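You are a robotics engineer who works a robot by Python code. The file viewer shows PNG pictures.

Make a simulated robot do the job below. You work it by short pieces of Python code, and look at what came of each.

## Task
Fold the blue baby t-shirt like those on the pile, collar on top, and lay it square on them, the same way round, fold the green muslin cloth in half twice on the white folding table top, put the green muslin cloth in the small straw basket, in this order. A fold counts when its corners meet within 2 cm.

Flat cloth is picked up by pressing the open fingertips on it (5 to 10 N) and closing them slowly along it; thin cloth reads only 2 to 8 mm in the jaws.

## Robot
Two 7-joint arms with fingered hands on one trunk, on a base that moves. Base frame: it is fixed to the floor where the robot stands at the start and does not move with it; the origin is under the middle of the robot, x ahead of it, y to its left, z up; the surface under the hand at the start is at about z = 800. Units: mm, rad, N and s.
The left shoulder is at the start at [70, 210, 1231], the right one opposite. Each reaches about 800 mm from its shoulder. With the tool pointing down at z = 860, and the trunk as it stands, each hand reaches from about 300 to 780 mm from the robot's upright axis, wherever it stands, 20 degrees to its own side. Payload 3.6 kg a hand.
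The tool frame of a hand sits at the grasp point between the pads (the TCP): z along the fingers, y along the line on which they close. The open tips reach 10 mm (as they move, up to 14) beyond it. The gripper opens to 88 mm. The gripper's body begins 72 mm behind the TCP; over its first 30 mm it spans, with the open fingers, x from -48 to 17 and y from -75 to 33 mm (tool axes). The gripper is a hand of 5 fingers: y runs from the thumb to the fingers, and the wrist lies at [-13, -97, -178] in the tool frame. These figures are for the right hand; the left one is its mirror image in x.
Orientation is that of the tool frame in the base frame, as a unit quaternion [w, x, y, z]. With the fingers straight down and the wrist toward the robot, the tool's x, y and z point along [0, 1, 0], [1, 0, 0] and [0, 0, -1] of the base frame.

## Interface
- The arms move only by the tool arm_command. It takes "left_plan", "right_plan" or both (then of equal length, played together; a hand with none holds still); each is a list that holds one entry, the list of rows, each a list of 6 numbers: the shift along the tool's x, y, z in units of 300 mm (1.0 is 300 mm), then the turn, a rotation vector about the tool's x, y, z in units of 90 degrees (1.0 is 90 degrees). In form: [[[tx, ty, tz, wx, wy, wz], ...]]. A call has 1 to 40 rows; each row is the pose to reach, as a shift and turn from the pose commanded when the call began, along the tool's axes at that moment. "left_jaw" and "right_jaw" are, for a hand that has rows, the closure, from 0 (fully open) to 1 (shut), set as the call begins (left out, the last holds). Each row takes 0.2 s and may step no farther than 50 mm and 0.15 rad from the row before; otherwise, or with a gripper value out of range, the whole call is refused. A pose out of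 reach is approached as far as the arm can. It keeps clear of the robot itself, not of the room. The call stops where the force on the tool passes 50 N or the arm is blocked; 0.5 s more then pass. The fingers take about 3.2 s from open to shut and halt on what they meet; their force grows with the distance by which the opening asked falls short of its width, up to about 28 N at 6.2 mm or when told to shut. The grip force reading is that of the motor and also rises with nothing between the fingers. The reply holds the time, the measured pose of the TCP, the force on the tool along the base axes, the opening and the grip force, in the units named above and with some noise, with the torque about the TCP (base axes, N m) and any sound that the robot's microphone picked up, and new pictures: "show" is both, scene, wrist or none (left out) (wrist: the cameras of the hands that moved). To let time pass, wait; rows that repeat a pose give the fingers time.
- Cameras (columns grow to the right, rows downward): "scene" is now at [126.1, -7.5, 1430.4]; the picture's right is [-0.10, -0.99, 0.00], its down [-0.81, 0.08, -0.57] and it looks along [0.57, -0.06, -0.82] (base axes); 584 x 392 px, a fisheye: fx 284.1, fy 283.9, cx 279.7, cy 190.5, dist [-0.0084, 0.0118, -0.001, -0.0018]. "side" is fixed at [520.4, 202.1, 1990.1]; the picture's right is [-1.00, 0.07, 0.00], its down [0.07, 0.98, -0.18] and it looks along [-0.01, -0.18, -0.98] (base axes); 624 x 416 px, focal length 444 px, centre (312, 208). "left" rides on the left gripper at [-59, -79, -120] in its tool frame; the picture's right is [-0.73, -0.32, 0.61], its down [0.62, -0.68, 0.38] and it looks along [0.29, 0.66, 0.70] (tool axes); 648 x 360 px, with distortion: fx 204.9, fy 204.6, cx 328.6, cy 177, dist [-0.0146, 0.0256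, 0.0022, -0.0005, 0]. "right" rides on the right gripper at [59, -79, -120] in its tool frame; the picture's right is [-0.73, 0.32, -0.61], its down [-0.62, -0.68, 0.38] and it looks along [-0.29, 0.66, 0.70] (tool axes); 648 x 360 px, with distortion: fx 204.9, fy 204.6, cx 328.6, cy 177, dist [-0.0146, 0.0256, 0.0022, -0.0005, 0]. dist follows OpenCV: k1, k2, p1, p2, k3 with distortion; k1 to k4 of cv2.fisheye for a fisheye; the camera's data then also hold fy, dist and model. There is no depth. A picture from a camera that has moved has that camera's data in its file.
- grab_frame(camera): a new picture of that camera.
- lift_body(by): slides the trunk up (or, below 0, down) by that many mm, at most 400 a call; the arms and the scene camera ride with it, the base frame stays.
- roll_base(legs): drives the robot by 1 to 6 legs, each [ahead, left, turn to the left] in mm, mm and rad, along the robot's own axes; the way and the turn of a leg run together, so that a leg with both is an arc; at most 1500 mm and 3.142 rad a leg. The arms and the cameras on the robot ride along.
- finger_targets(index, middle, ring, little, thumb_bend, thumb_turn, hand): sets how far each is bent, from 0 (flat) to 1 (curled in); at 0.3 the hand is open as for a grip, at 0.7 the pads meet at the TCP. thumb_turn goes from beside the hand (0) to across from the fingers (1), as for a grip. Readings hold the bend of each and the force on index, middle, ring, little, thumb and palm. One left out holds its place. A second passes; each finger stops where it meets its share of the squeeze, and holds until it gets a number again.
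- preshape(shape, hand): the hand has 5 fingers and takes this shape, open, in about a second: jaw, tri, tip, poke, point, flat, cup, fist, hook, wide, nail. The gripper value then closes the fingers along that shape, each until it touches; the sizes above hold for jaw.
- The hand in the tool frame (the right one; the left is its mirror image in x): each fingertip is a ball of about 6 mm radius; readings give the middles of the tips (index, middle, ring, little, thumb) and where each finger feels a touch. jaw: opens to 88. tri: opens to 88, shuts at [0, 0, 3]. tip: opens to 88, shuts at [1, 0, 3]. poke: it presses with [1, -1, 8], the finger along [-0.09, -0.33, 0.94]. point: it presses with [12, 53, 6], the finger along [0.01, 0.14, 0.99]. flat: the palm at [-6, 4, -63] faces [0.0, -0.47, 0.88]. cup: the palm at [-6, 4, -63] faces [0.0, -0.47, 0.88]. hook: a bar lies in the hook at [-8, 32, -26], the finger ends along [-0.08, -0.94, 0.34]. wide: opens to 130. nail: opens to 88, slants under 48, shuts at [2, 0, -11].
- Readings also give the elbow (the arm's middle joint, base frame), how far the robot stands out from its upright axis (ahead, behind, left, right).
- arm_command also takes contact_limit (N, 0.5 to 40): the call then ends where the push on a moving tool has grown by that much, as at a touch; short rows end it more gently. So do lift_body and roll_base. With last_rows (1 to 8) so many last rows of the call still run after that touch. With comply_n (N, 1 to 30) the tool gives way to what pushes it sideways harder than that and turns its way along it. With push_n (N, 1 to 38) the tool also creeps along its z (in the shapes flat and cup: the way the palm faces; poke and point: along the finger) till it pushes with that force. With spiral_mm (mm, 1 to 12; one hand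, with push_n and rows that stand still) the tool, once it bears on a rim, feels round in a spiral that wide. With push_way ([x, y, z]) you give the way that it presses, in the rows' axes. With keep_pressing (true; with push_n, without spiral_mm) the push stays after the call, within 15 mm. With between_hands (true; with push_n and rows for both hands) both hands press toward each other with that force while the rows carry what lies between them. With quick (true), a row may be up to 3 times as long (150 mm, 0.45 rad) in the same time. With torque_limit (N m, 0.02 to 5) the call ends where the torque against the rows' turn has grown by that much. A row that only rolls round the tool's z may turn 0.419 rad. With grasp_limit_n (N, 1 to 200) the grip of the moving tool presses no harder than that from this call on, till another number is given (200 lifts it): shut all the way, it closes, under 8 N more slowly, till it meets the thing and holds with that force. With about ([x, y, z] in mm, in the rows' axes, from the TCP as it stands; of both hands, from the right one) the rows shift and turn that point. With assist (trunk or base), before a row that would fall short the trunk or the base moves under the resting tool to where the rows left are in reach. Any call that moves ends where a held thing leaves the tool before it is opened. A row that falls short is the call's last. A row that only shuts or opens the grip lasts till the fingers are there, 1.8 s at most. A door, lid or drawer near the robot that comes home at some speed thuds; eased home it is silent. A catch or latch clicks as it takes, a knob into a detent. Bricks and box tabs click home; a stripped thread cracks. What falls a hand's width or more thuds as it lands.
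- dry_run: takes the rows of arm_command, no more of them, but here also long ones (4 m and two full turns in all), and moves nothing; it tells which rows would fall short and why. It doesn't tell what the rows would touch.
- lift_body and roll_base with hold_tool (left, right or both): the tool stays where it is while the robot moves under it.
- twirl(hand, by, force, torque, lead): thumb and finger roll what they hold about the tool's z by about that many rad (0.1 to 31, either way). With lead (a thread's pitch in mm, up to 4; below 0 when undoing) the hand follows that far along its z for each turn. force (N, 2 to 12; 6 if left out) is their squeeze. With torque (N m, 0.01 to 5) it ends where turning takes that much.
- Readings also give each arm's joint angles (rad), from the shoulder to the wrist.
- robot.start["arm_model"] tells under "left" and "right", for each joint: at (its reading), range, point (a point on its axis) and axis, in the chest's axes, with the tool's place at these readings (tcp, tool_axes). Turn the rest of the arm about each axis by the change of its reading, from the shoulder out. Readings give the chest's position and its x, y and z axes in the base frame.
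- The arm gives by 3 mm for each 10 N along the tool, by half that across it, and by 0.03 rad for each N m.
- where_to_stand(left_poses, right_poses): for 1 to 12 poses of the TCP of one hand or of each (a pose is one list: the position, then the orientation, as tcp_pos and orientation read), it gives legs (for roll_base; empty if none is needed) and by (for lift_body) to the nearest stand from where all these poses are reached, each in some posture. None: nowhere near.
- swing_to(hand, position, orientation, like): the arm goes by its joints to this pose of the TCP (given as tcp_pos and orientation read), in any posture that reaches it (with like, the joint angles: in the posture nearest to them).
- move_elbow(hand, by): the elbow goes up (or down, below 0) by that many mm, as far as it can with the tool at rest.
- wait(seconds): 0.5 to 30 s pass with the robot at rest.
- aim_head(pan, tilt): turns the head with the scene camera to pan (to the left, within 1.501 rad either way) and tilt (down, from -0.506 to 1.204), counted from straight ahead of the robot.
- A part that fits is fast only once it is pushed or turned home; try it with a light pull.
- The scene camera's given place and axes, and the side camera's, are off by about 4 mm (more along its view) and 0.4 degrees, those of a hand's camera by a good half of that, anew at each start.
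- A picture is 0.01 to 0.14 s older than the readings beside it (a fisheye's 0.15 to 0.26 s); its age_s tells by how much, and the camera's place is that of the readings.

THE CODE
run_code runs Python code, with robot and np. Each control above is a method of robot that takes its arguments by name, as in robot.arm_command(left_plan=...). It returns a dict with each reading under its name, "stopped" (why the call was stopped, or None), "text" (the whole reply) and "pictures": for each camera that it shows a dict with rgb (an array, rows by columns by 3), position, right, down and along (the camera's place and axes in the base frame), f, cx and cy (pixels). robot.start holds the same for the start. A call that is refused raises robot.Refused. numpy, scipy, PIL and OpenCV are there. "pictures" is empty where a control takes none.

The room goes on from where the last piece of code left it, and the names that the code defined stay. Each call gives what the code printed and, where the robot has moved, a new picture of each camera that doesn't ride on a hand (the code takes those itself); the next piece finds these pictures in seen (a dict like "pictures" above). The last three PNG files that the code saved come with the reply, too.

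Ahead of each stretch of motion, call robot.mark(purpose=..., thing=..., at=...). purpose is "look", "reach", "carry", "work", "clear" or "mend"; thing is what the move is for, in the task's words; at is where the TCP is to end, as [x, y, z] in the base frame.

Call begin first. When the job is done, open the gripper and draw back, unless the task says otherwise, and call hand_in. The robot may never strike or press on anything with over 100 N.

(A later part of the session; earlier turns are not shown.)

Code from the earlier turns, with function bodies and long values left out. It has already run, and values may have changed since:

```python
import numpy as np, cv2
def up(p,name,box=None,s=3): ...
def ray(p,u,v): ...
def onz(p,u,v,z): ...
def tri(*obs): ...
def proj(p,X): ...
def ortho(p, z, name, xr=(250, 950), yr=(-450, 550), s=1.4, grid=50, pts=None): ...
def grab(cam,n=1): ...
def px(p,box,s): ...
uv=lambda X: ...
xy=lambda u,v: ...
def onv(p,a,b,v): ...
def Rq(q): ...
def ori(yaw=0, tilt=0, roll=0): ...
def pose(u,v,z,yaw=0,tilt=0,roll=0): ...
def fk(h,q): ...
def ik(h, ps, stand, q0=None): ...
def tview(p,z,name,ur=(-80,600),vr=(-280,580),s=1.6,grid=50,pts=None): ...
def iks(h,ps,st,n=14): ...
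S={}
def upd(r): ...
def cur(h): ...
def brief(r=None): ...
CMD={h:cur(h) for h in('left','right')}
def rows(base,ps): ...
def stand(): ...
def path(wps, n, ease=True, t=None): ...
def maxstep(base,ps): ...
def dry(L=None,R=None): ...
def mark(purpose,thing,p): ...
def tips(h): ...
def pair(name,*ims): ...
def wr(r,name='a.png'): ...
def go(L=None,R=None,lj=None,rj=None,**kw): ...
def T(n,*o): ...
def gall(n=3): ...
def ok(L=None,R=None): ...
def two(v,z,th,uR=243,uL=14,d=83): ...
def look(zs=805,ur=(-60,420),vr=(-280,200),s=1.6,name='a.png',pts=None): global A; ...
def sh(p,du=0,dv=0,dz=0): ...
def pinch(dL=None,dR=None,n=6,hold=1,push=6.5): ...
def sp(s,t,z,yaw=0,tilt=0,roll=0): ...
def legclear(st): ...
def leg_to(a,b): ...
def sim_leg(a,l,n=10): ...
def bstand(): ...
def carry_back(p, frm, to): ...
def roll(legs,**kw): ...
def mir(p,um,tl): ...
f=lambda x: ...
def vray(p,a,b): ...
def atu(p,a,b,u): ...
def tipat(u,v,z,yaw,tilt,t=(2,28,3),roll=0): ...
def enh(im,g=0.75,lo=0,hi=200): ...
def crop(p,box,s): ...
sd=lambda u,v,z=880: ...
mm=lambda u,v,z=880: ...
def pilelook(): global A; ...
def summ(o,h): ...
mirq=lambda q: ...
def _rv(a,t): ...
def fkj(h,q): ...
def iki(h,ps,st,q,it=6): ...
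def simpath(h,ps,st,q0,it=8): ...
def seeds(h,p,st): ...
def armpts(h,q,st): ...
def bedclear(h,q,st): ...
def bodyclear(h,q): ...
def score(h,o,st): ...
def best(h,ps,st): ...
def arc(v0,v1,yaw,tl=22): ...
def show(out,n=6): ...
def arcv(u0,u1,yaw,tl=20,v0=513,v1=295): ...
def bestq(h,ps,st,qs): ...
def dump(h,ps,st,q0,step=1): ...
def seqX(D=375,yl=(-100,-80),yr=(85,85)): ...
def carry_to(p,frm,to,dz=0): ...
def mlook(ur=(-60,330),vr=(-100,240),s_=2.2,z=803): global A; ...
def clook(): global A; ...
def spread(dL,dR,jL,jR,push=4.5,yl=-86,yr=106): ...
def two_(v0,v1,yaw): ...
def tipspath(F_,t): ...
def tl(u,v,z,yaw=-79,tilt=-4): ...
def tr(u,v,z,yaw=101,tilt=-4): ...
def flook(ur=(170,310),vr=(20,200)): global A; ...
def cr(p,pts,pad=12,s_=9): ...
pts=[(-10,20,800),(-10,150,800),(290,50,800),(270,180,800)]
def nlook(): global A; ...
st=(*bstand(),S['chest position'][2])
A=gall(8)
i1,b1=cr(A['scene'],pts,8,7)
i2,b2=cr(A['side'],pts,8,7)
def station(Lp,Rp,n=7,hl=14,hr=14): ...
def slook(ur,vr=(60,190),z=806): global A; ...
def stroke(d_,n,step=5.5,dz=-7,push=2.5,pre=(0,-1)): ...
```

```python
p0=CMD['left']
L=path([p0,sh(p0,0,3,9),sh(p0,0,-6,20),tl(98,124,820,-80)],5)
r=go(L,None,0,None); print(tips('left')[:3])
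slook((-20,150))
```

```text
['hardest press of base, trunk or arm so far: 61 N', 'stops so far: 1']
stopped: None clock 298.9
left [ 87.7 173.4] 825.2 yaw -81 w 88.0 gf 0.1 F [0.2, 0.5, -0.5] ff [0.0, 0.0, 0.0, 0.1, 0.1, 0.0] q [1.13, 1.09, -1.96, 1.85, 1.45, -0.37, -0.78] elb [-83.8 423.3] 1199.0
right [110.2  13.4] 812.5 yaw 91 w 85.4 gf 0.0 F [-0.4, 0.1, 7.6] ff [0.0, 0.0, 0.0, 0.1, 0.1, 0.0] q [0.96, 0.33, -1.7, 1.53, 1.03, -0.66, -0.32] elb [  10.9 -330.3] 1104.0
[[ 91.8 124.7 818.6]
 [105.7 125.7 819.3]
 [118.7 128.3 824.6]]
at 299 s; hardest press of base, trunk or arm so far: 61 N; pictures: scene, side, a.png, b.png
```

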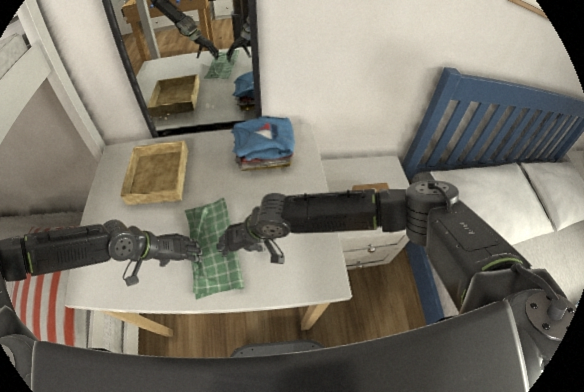

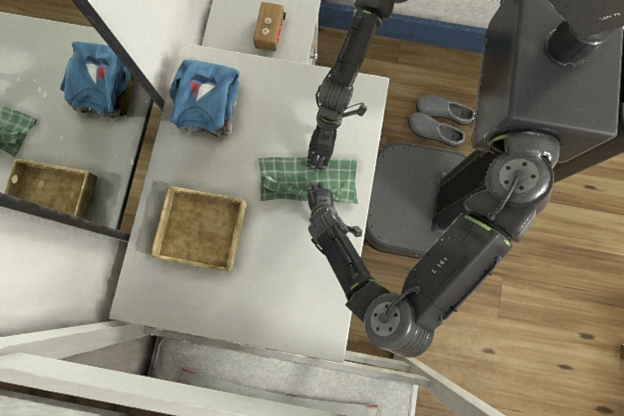

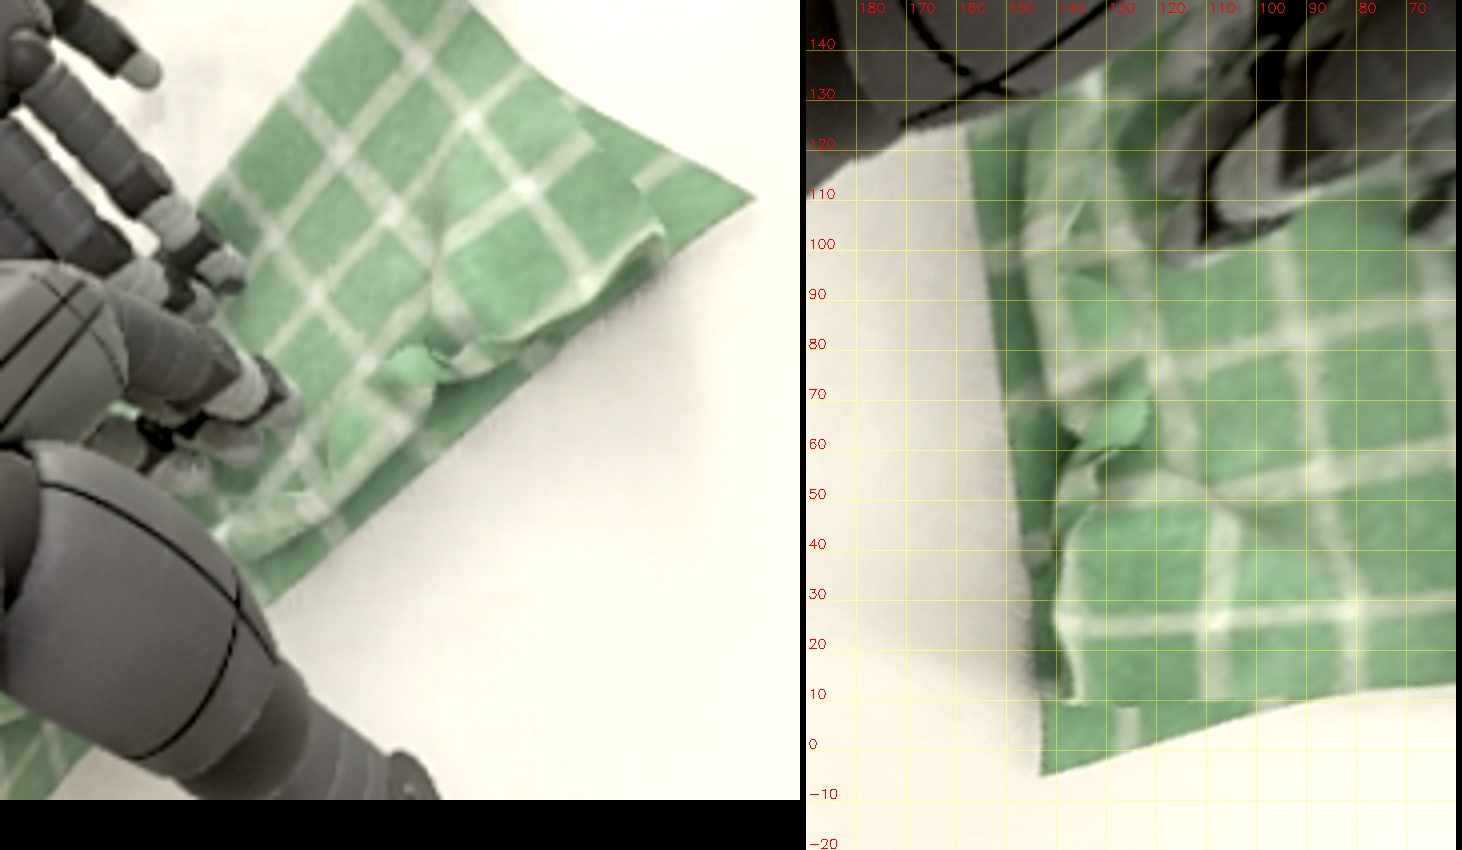

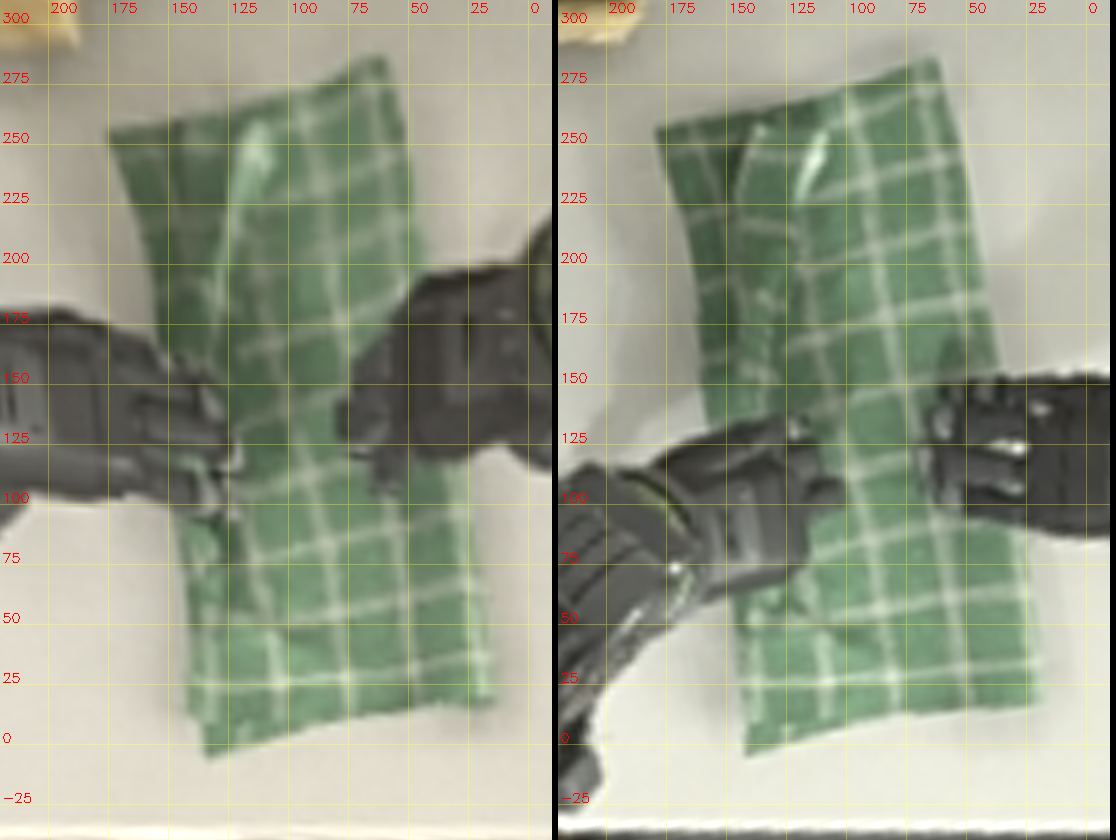

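```python
stroke((-0.42,0.9),9,dz=-10.5,pre=(-7,-7),push=2.2)
slook((-20,150))
```

```text
['hardest press of base, trunk or arm so far: 61 N', 'stops so far: 1']
stopped: None clock 299.9
left [ 80.3 166.4] 814.3 yaw -81 w 88.0 gf 0.1 F [0.2, 0.6, -0.5] ff [0.0, 0.0, 0.0, 0.0, 0.0, 0.0] q [1.14, 1.07, -2.0, 1.85, 1.37, -0.33, -0.7] elb [-78.7 419.5] 1195.0
right [110.4  13.2] 812.6 yaw 91 w 85.4 gf 0.0 F [0.3, -0.2, 7.7] ff [0.0, 0.0, 0.0, 0.0, 0.0, 0.1] q [0.96, 0.33, -1.7, 1.53, 1.03, -0.66, -0.32] elb [  10.9 -330.3] 1104.0
['hardest press of base, trunk or arm so far: 61 N', 'stops so far: 1']
stopped: None clock 302.6
left [ 59.9 210.4] 813.0 yaw -81 w 87.0 gf 0.0 F [0.0, -1.7, 1.9] ff [0.0, 0.0, 0.0, 0.1, 0.0, 0.1] q [1.11, 1.19, -2.0, 1.85, 1.62, -0.31, -1.03] elb [-110.3  438.3] 1205.0
right [109.8  13.8] 813.0 yaw 91 w 87.0 gf 0.1 F [-0.4, 0.3, 7.2] ff [0.0, 0.1, 0.1, 0.0, 0.0, 0.0] q [0.96, 0.33, -1.7, 1.53, 1.03, -0.67, -0.31] elb [  11.6 -329.1] 1104.0
[[ 63.7 162.3 805.9]
 [ 77.3 162.8 806.9]
 [ 90.8 165.2 812.5]]
at 303 s; hardest press of base, trunk or arm so far: 61 N; pictures: scene, side, a.png, b.png
```

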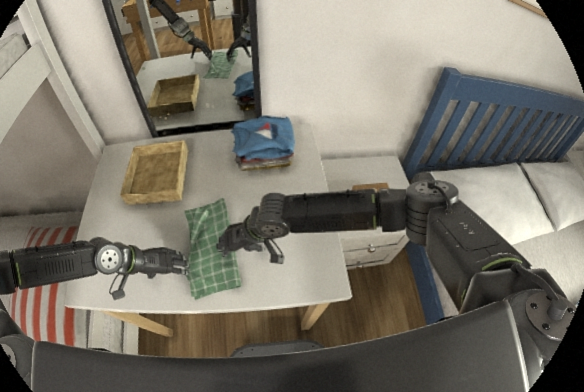

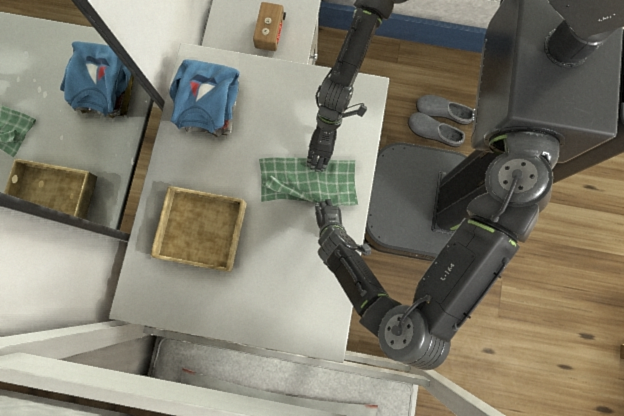

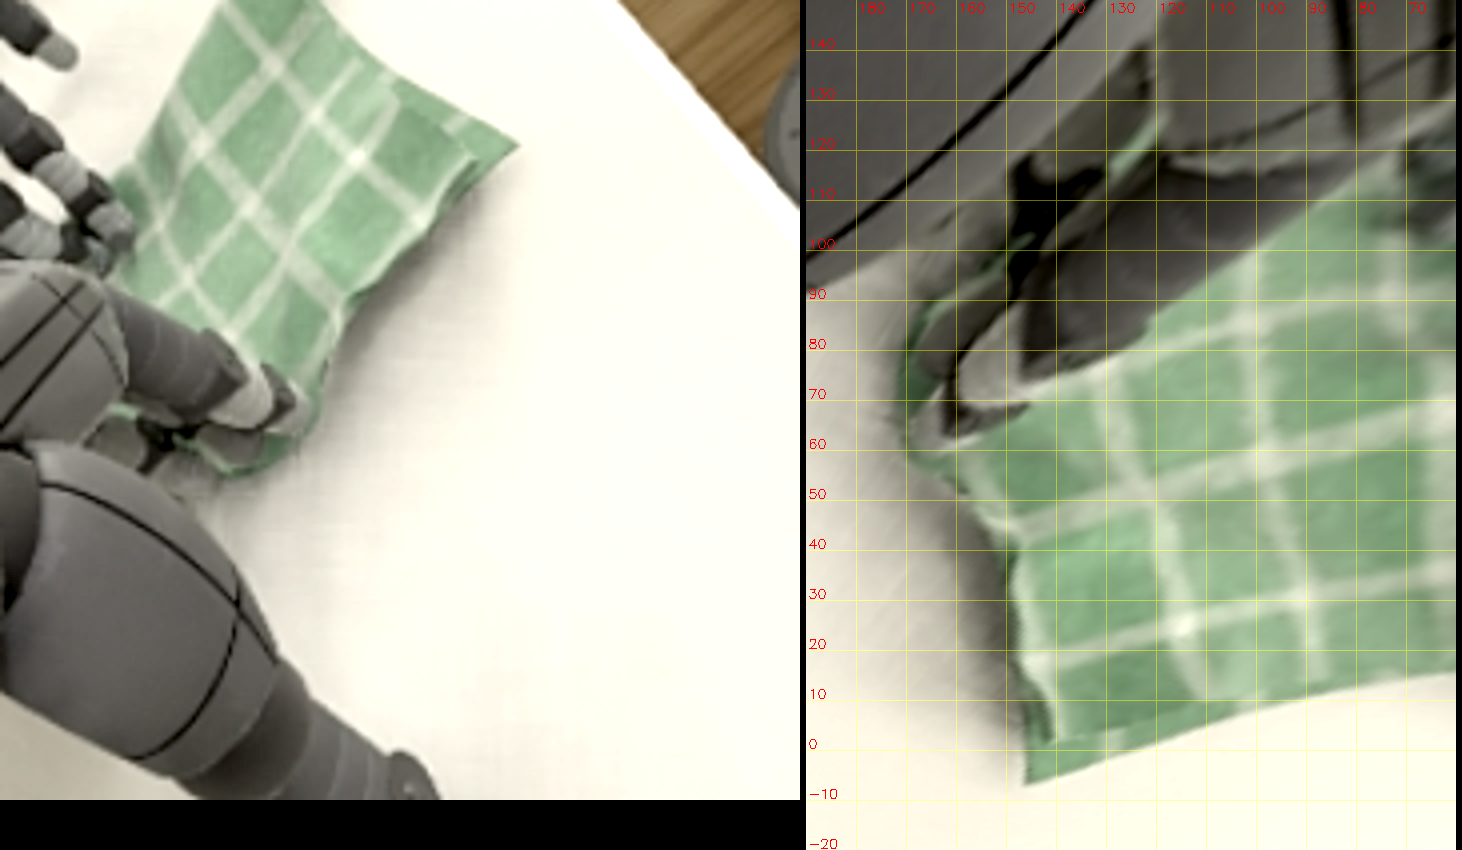

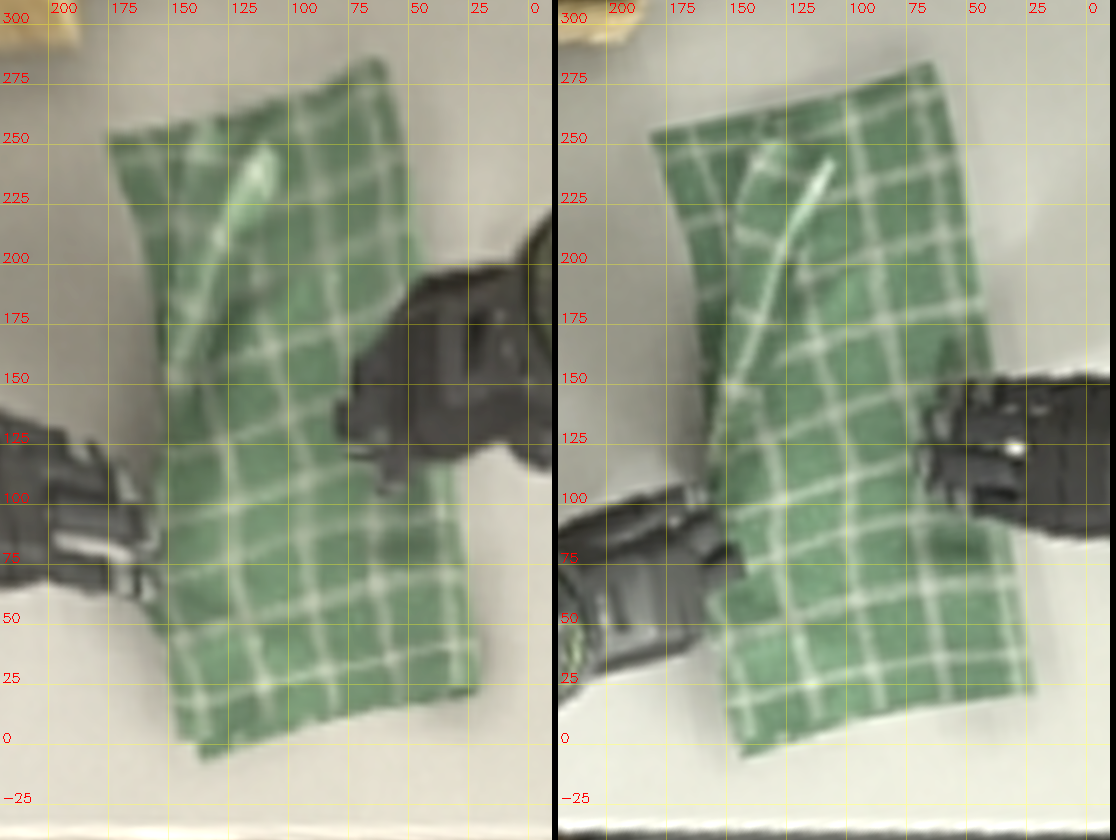

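```python
Lp=tl(182,114,817,-88); Rp=tr(186,72,809.5,90)
L=path([CMD['left'],sh(CMD['left'],0,2,16),tl(120,128,836,-85),tl(175,113,831,-88),Lp],9)
R=[CMD['right']]*2+path([CMD['right'],sh(CMD['right'],0,0,14),sh(Rp,0,0,12),Rp],7)
o=simpath('right',R,st,S['right_joint angles']); print(summ(o,'right'),np.round(o[-1][0],2))
if ok(L,R):
    mark('mend','green muslin cloth',L[-1]); go(L,R,0,0)
    go(None,[CMD['right']]*3,None,0,push_n=7,keep_pressing=True)
    print(tips('left')[:3],tips('right')[:2])
    slook((60,230),(70,200))
```

```text
err 0 marg 0.58(j2) elb v -329..-282 z 1107..1122 u 6..23 [ 1.02  0.18 -1.64  1.14  1.42 -0.67 -0.74]
['hardest press of base, trunk or arm so far: 61 N', 'stops so far: 1']
stopped: None clock 305.4
left [178.  164.1] 822.1 yaw -88 w 85.4 gf 0.1 F [-0.1, 0.3, 0.1] ff [0.0, 0.0, 0.1, 0.1, 0.0, 0.0] q [1.13, 0.87, -1.81, 1.46, 1.94, -0.59, -1.33] elb [-34.8 380. ] 1178.0
right [183.6  21.9] 813.5 yaw 91 w 85.7 gf 0.0 F [-0.2, 0.2, 0.6] ff [0.0, 0.1, 0.0, 0.2, 0.0, 0.1] q [1.0, 0.2, -1.63, 1.19, 1.35, -0.68, -0.67] elb [  25.2 -288.6] 1112.0
right off the last row by 3.4
['hardest press of base, trunk or arm so far: 61 N', 'stops so far: 1']
stopped: None clock 306.4
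left [177.9 163.9] 822.2 yaw -88 w 85.4 gf 0.0 F [0.1, 0.5, 0.1] ff [0.0, 0.0, 0.0, 0.0, 0.0, 0.1] q [1.12, 0.87, -1.8, 1.46, 1.94, -0.59, -1.33] elb [-34.5 379. ] 1177.0
right [184.   22.5] 812.3 yaw 91 w 85.0 gf 0.0 F [-1.5, -0.4, 8.2] ff [0.0, 0.0, 0.0, 0.0, 0.0, 0.0] q [1.0, 0.19, -1.63, 1.18, 1.36, -0.68, -0.7] elb [  24.9 -287.6] 1111.0
[[174.9 115.5 816.5]
 [188.7 114.5 815.8]
 [202.4 115.  821.3]] [[179.1  72.2 805.7]
 [194.1  72.1 806.5]]
at 306 s; hardest press of base, trunk or arm so far: 61 N; pictures: scene, side, a.png, b.png
```

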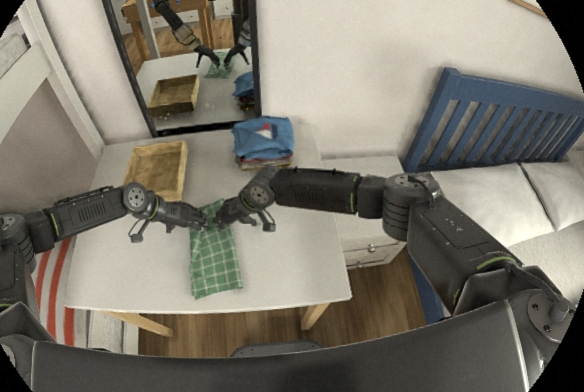

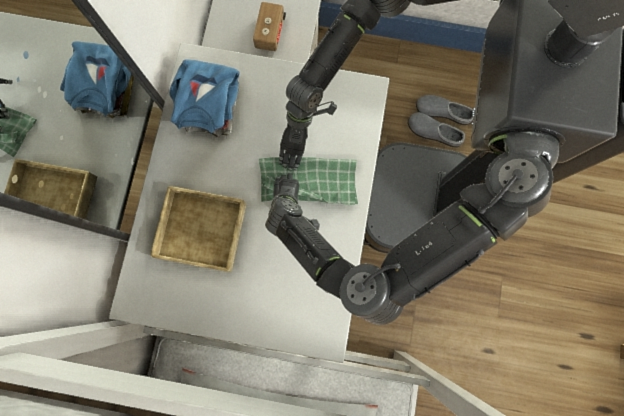

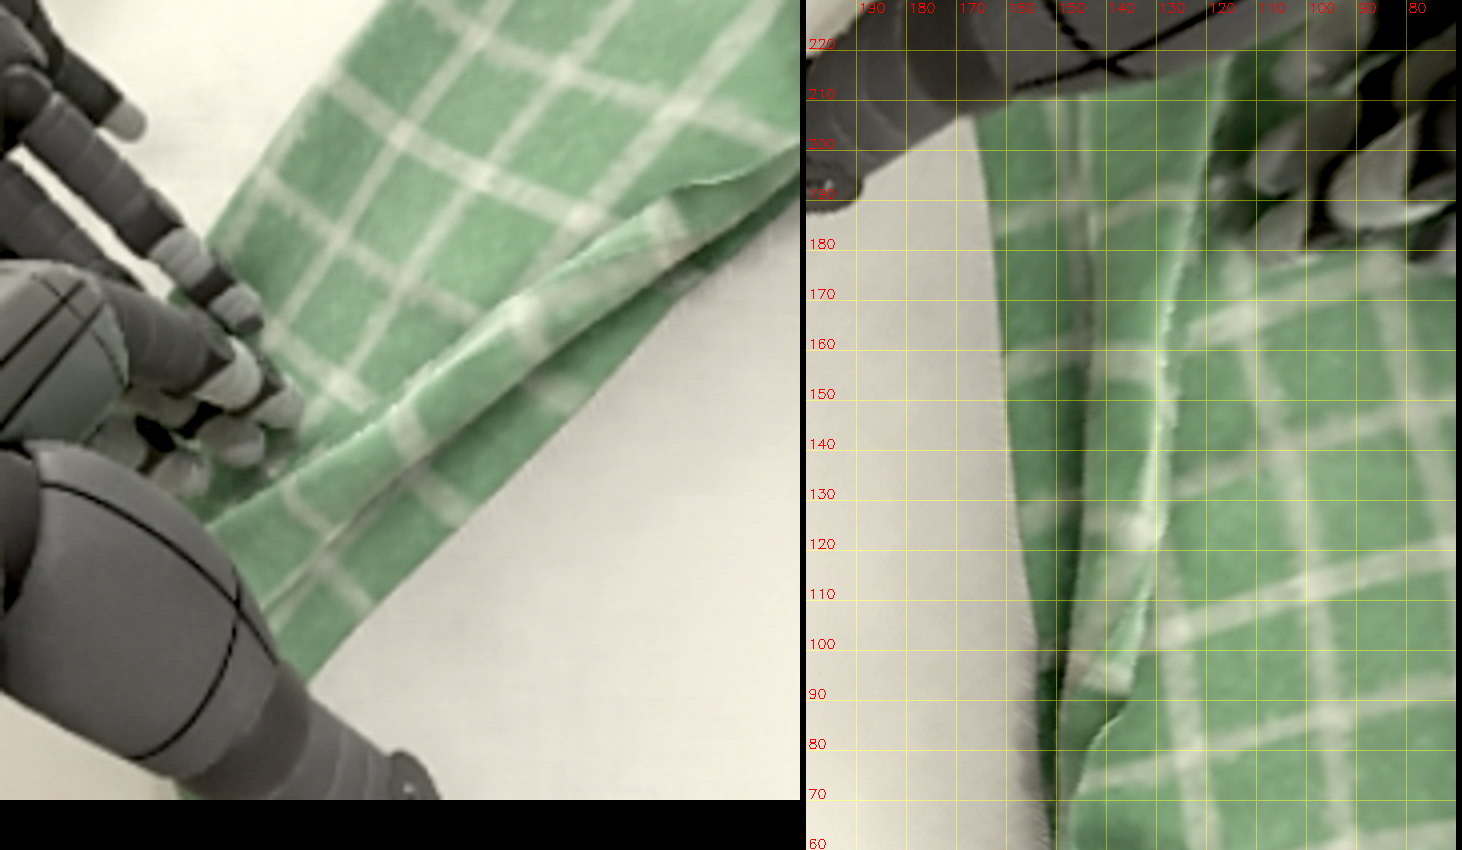

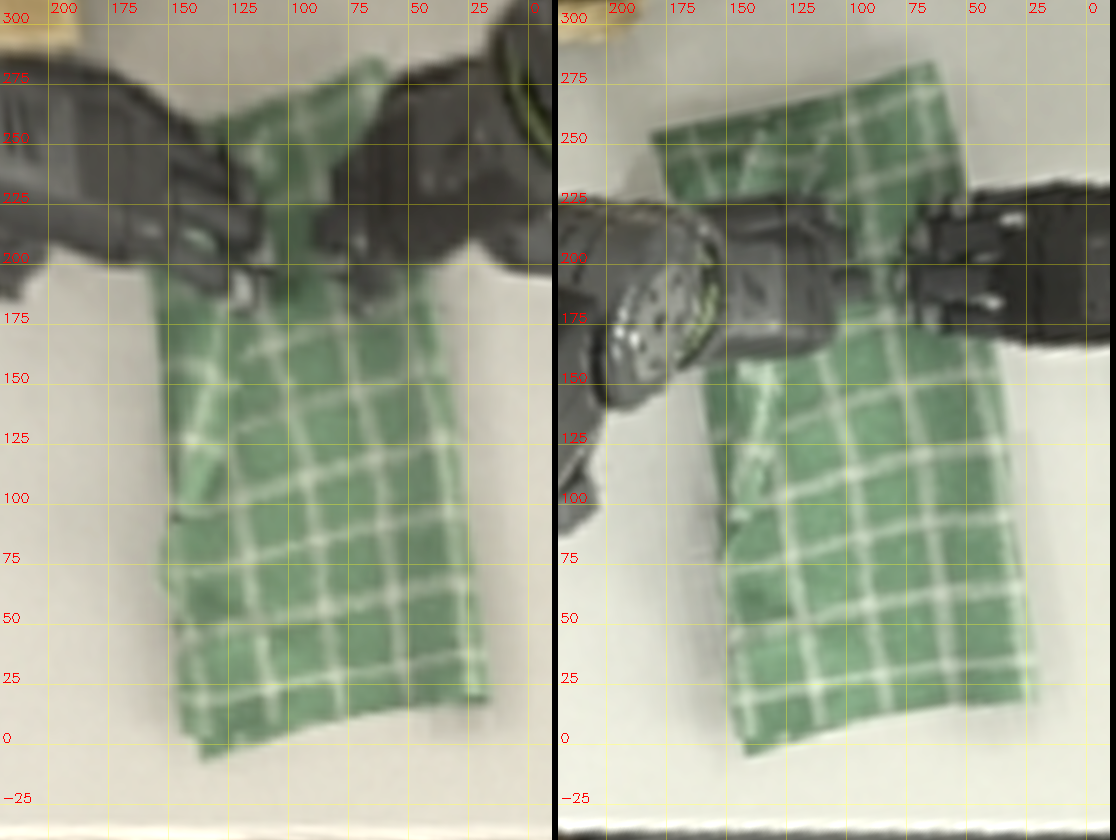

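```python
stroke((-0.08,1),11,dz=-8,pre=(0,-5),push=2.5)
slook((60,270),(70,210))
```

```text
['hardest press of base, trunk or arm so far: 61 N', 'stops so far: 1']
stopped: None clock 307.5
left [177.9 159.3] 814.1 yaw -88 w 85.4 gf 0.1 F [0.3, 1.2, -0.4] ff [0.0, 0.1, 0.1, 0.0, 0.0, 0.1] q [1.11, 0.85, -1.8, 1.44, 1.93, -0.58, -1.34] elb [-32.3 374.4] 1172.0
right [184.2  22.5] 812.9 yaw 90 w 85.2 gf 0.0 F [-0.2, -1.3, 8.4] ff [0.0, 0.0, 0.1, 0.0, 0.0, 0.1] q [1.0, 0.19, -1.63, 1.18, 1.36, -0.68, -0.69] elb [  24.9 -287.6] 1111.0
['hardest press of base, trunk or arm so far: 61 N', 'stops so far: 1']
stopped: None clock 310.6
left [172.8 219.6] 813.3 yaw -88 w 85.4 gf 0.1 F [0.4, -1.6, 2.4] ff [0.0, 0.1, 0.0, 0.0, 0.0, 0.1] q [1.03, 0.95, -1.69, 1.38, 2.04, -0.67, -1.55] elb [-58.5 396.7] 1171.0
right [183.   23.9] 812.9 yaw 91 w 84.7 gf 0.1 F [0.8, 2.6, 7.6] ff [0.1, 0.0, 0.1, 0.0, 0.0, 0.1] q [1.0, 0.19, -1.63, 1.18, 1.36, -0.68, -0.69] elb [  24.9 -287.6] 1110.0
[[170.1 170.7 807. ]
 [183.5 170.  807.2]
 [197.2 170.6 812.8]]
at 311 s; hardest press of base, trunk or arm so far: 61 N; pictures: scene, side, a.png, b.png
```

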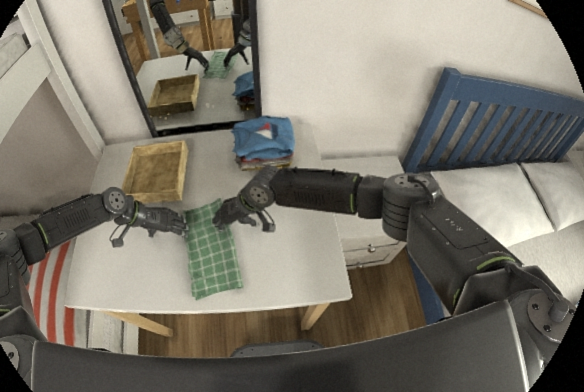

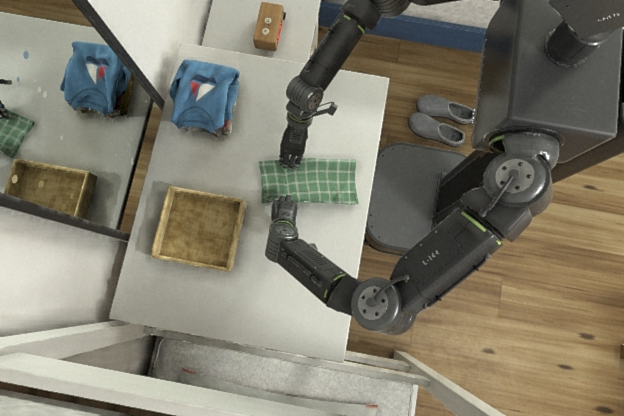

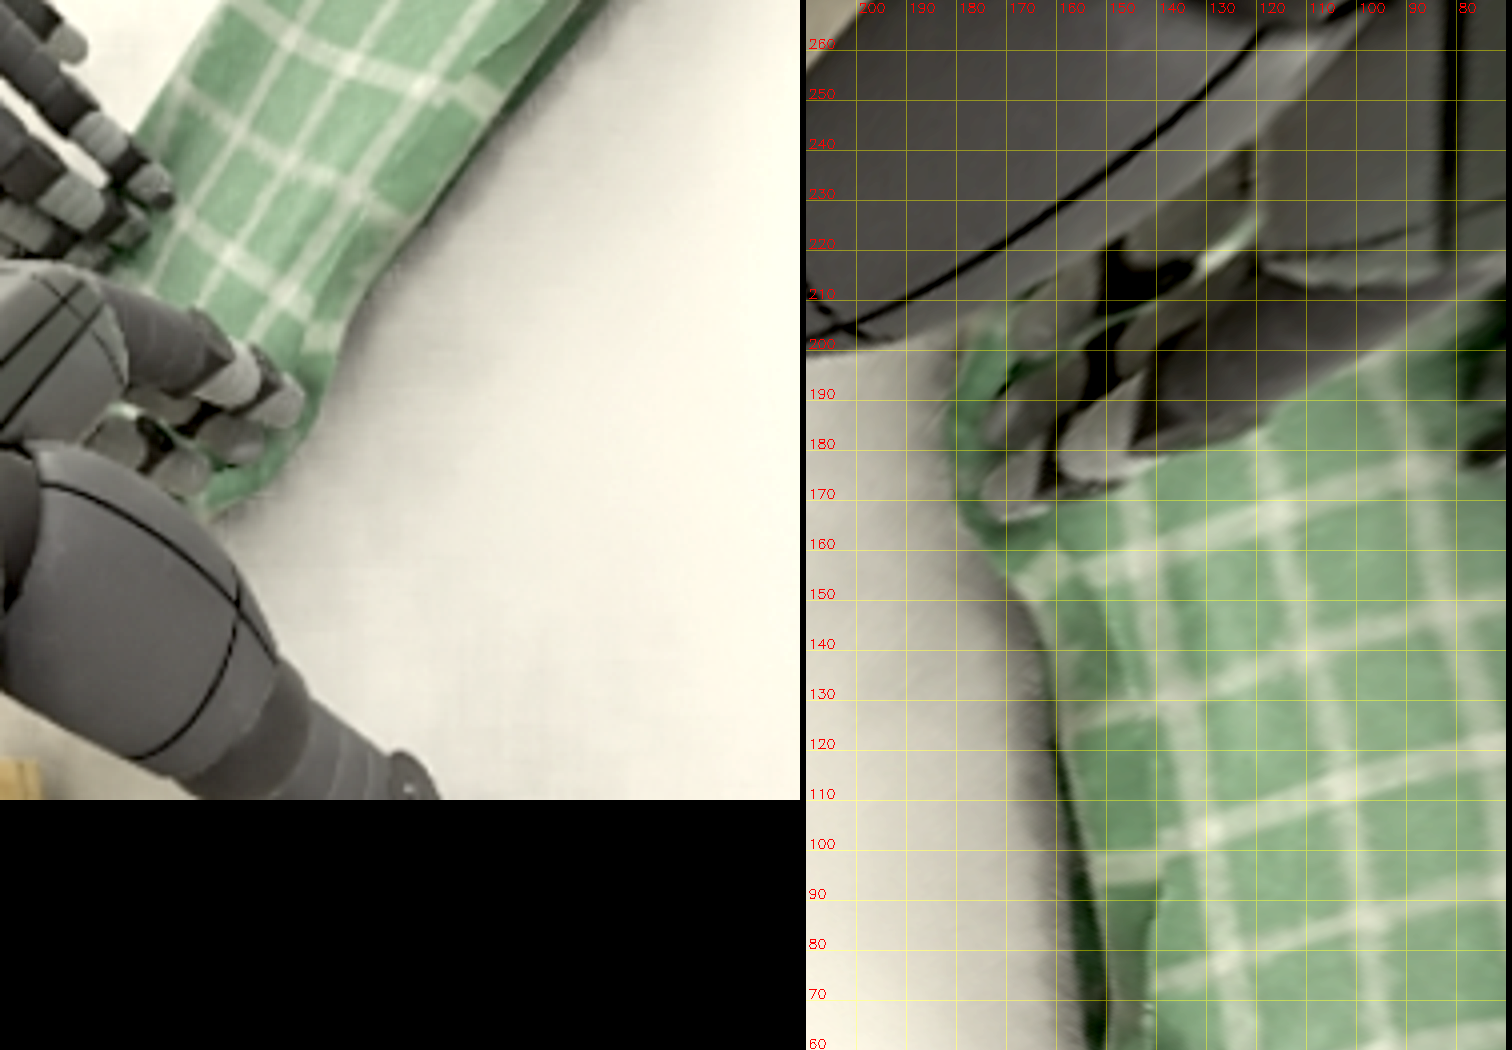

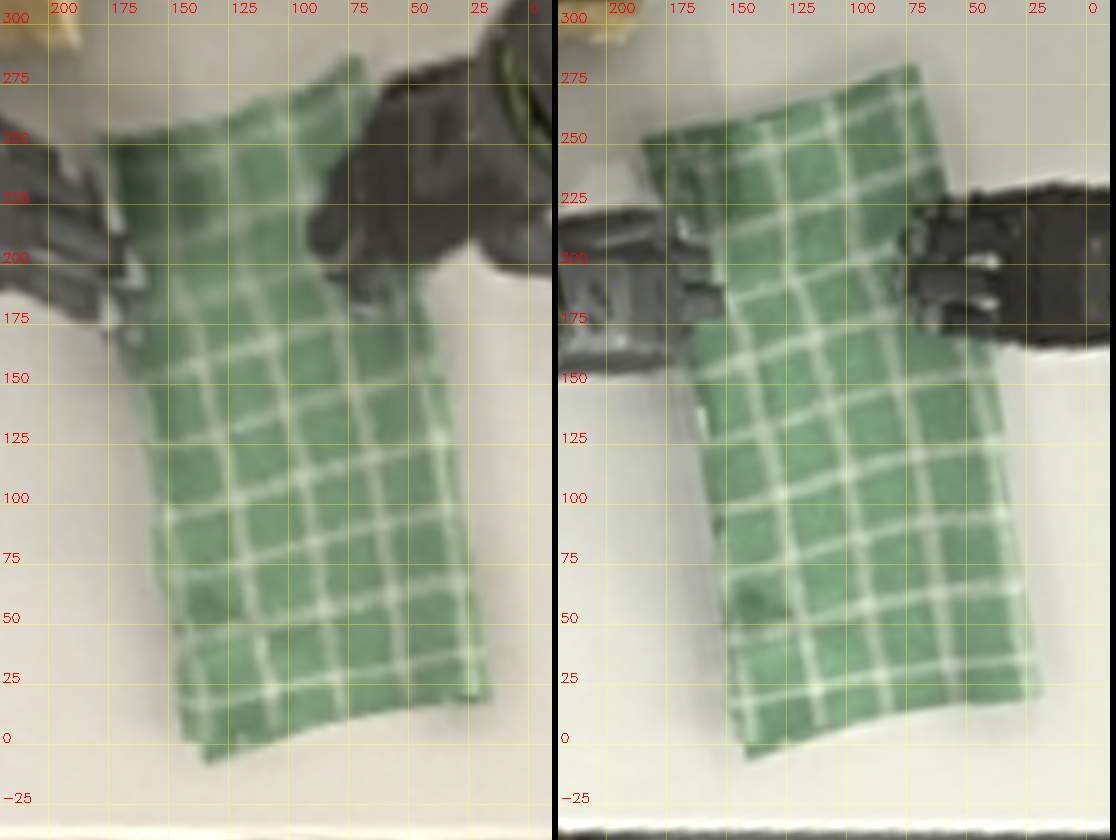

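```python
p0=CMD['left']
L=path([p0,sh(p0,0,4,10),sh(p0,6,-6,27),tl(218,134,829,-90)],6)
r=go(L,None,0,None); print(tips('left')[:3])
slook((60,270),(70,210))
```

```text
['hardest press of base, trunk or arm so far: 61 N', 'stops so far: 1']
stopped: None clock 312.5
left [215.4 183.4] 833.9 yaw -90 w 85.3 gf 0.1 F [-0.3, 0.7, -0.5] ff [0.0, 0.0, 0.0, 0.1, 0.1, 0.1] q [1.09, 0.82, -1.66, 1.27, 2.01, -0.77, -1.5] elb [-26.5 367.6] 1168.0
right [184.   23.4] 813.2 yaw 90 w 84.7 gf 0.0 F [1.0, 1.1, 7.4] ff [0.1, 0.1, 0.0, 0.0, 0.1, 0.0] q [1.0, 0.19, -1.63, 1.18, 1.36, -0.68, -0.69] elb [  24.9 -287.6] 1111.0
[[211.6 135.  828. ]
 [224.5 133.5 827.8]
 [238.3 133.7 833.2]]
at 312 s; hardest press of base, trunk or arm so far: 61 N; pictures: scene, side, a.png, b.png
```

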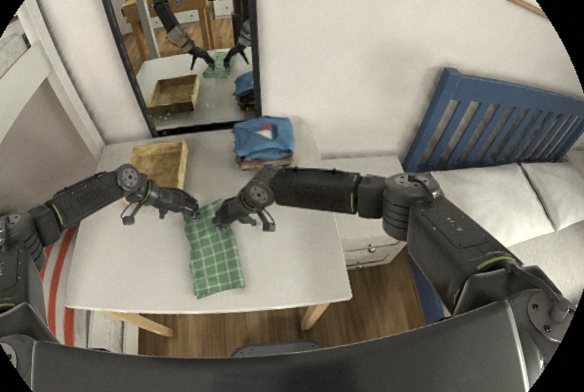

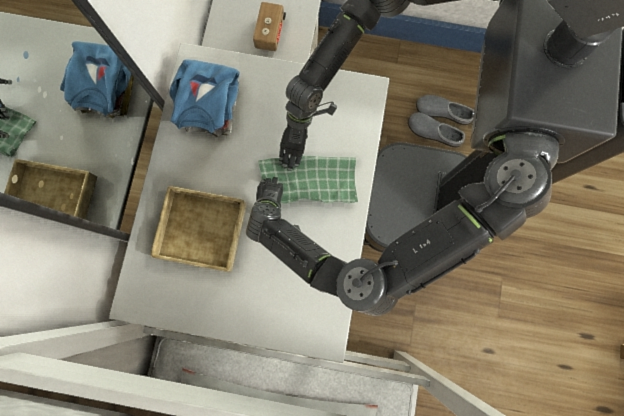

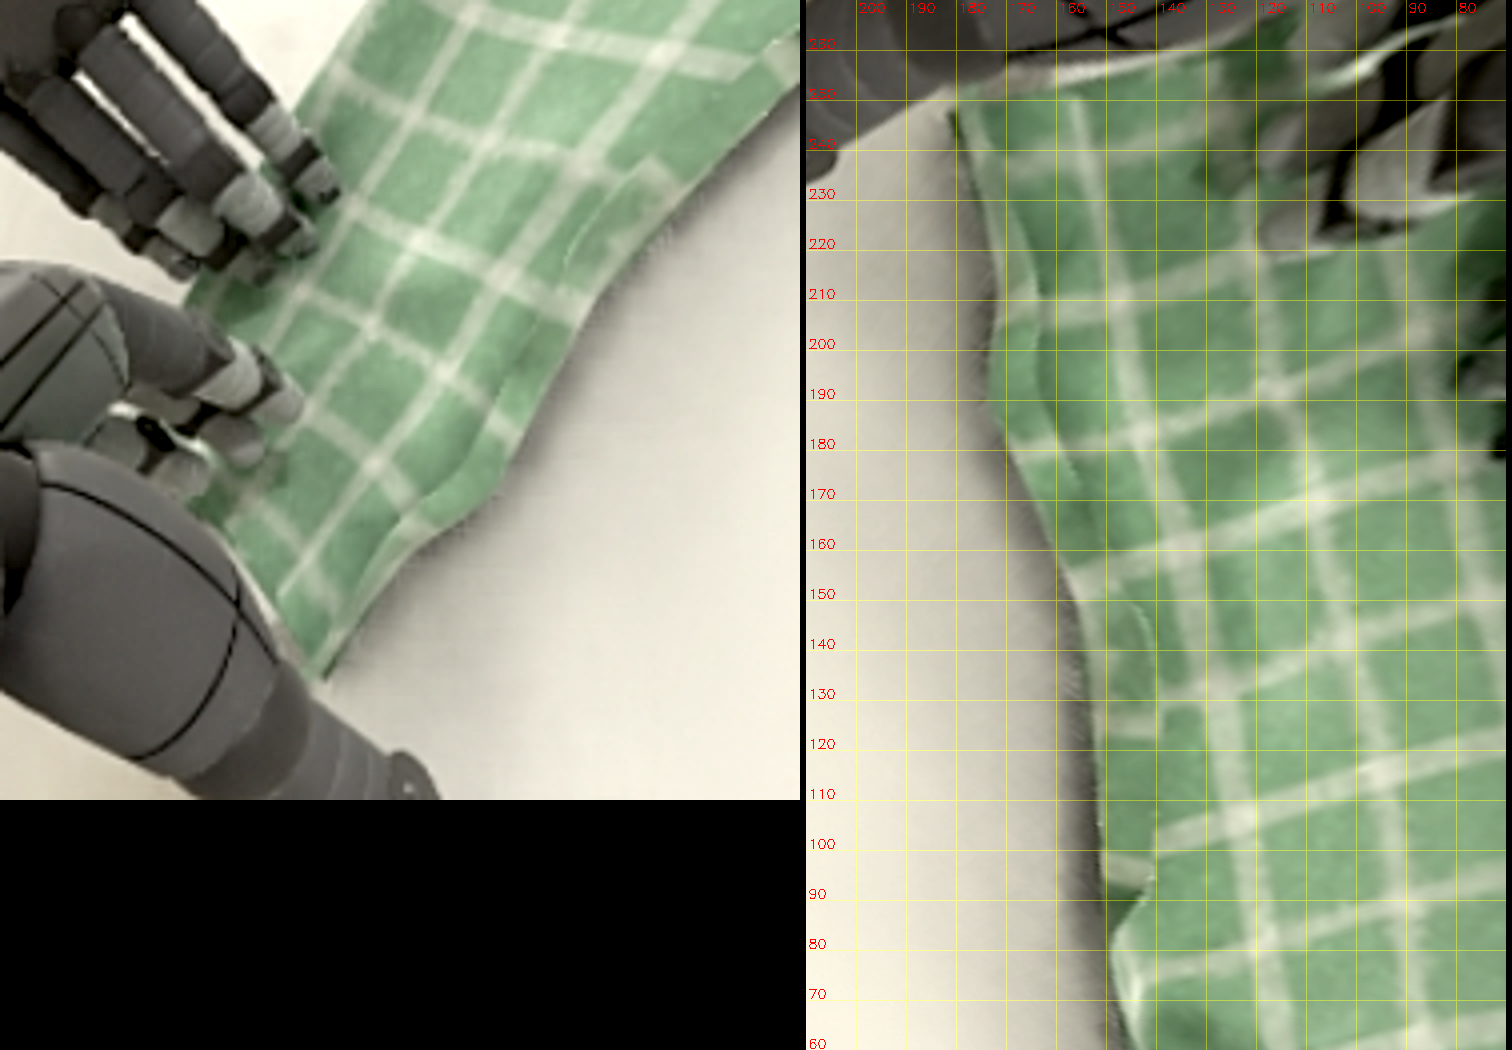

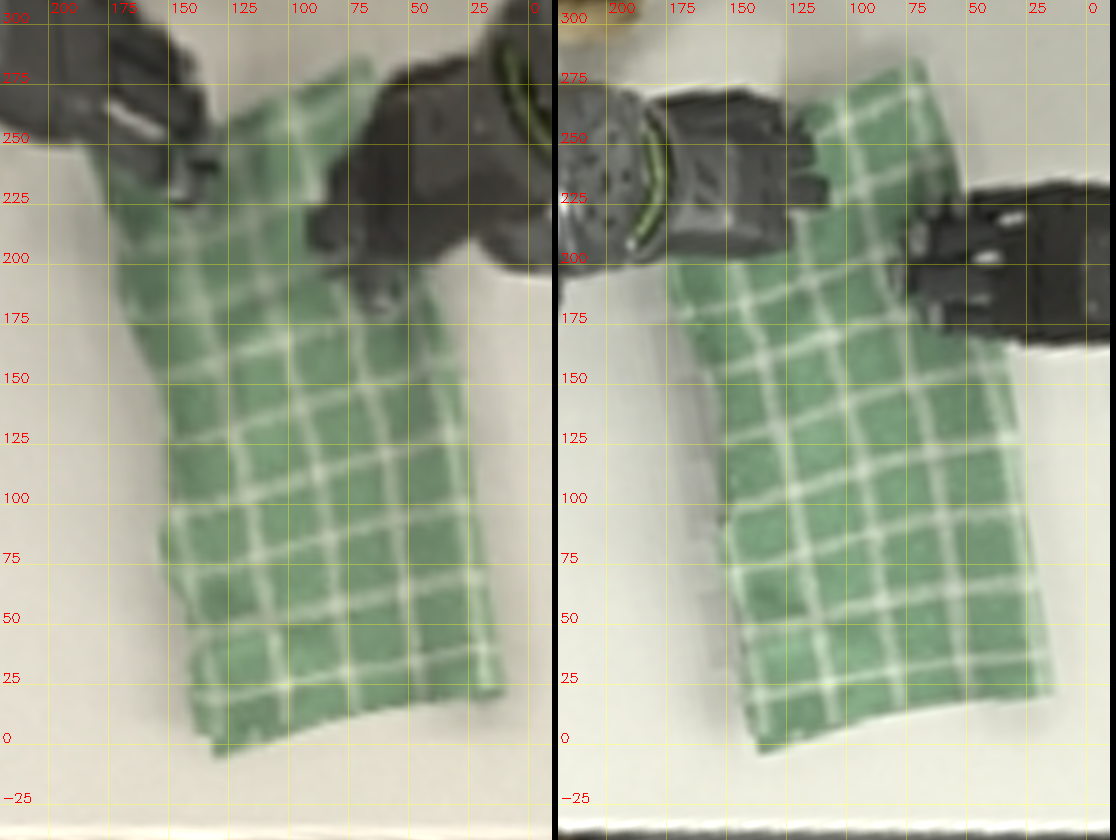

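```python
L=path([CMD['left'],tl(222,146,816,-92),tl(224,155,809,-92)],3)
go(L,None,0,None)
p0=CMD['left']; d2=np.array([0.2,0.98])
go([sh(p0,*(d2*5.5*i)) for i in range(1,8)],None,0,None,push_n=2.2)
print(tips('left')[:3])
slook((120,290),(70,220))
```

```text
['hardest press of base, trunk or arm so far: 61 N', 'stops so far: 1']
stopped: None clock 313.8
left [223.4 204.2] 814.2 yaw -92 w 85.3 gf 0.0 F [0.7, -0.3, -0.3] ff [0.0, 0.0, 0.0, 0.0, 0.0, 0.1] q [1.05, 0.77, -1.64, 1.1, 2.11, -0.83, -1.69] elb [-22.3 355.3] 1157.0
right [184.1  23.2] 813.3 yaw 90 w 84.1 gf 0.0 F [1.1, 0.8, 7.5] ff [0.0, 0.0, 0.0, 0.0, 0.0, 0.0] q [1.0, 0.19, -1.63, 1.18, 1.36, -0.68, -0.69] elb [  24.9 -287.6] 1111.0
['hardest press of base, trunk or arm so far: 61 N', 'stops so far: 1']
stopped: None clock 315.8
left [231.3 242. ] 812.6 yaw -92 w 85.0 gf 0.1 F [0.3, -0.4, 2.1] ff [0.0, 0.0, 0.1, 0.0, 0.0, 0.0] q [1.02, 0.76, -1.57, 0.96, 2.16, -0.92, -1.82] elb [-24.  353.8] 1152.0
right [183.7  23.1] 813.3 yaw 90 w 84.2 gf 0.0 F [0.3, 1.2, 7.7] ff [0.1, 0.1, 0.0, 0.0, 0.1, 0.1] q [1.0, 0.19, -1.63, 1.18, 1.36, -0.68, -0.69] elb [  24.9 -287.6] 1111.0
[[225.9 193.8 806.9]
 [239.  192.6 807.9]
 [252.5 191.6 812.1]]
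at 316 s; hardest press of base, trunk or arm so far: 61 N; pictures: scene, side, a.png, b.png
```

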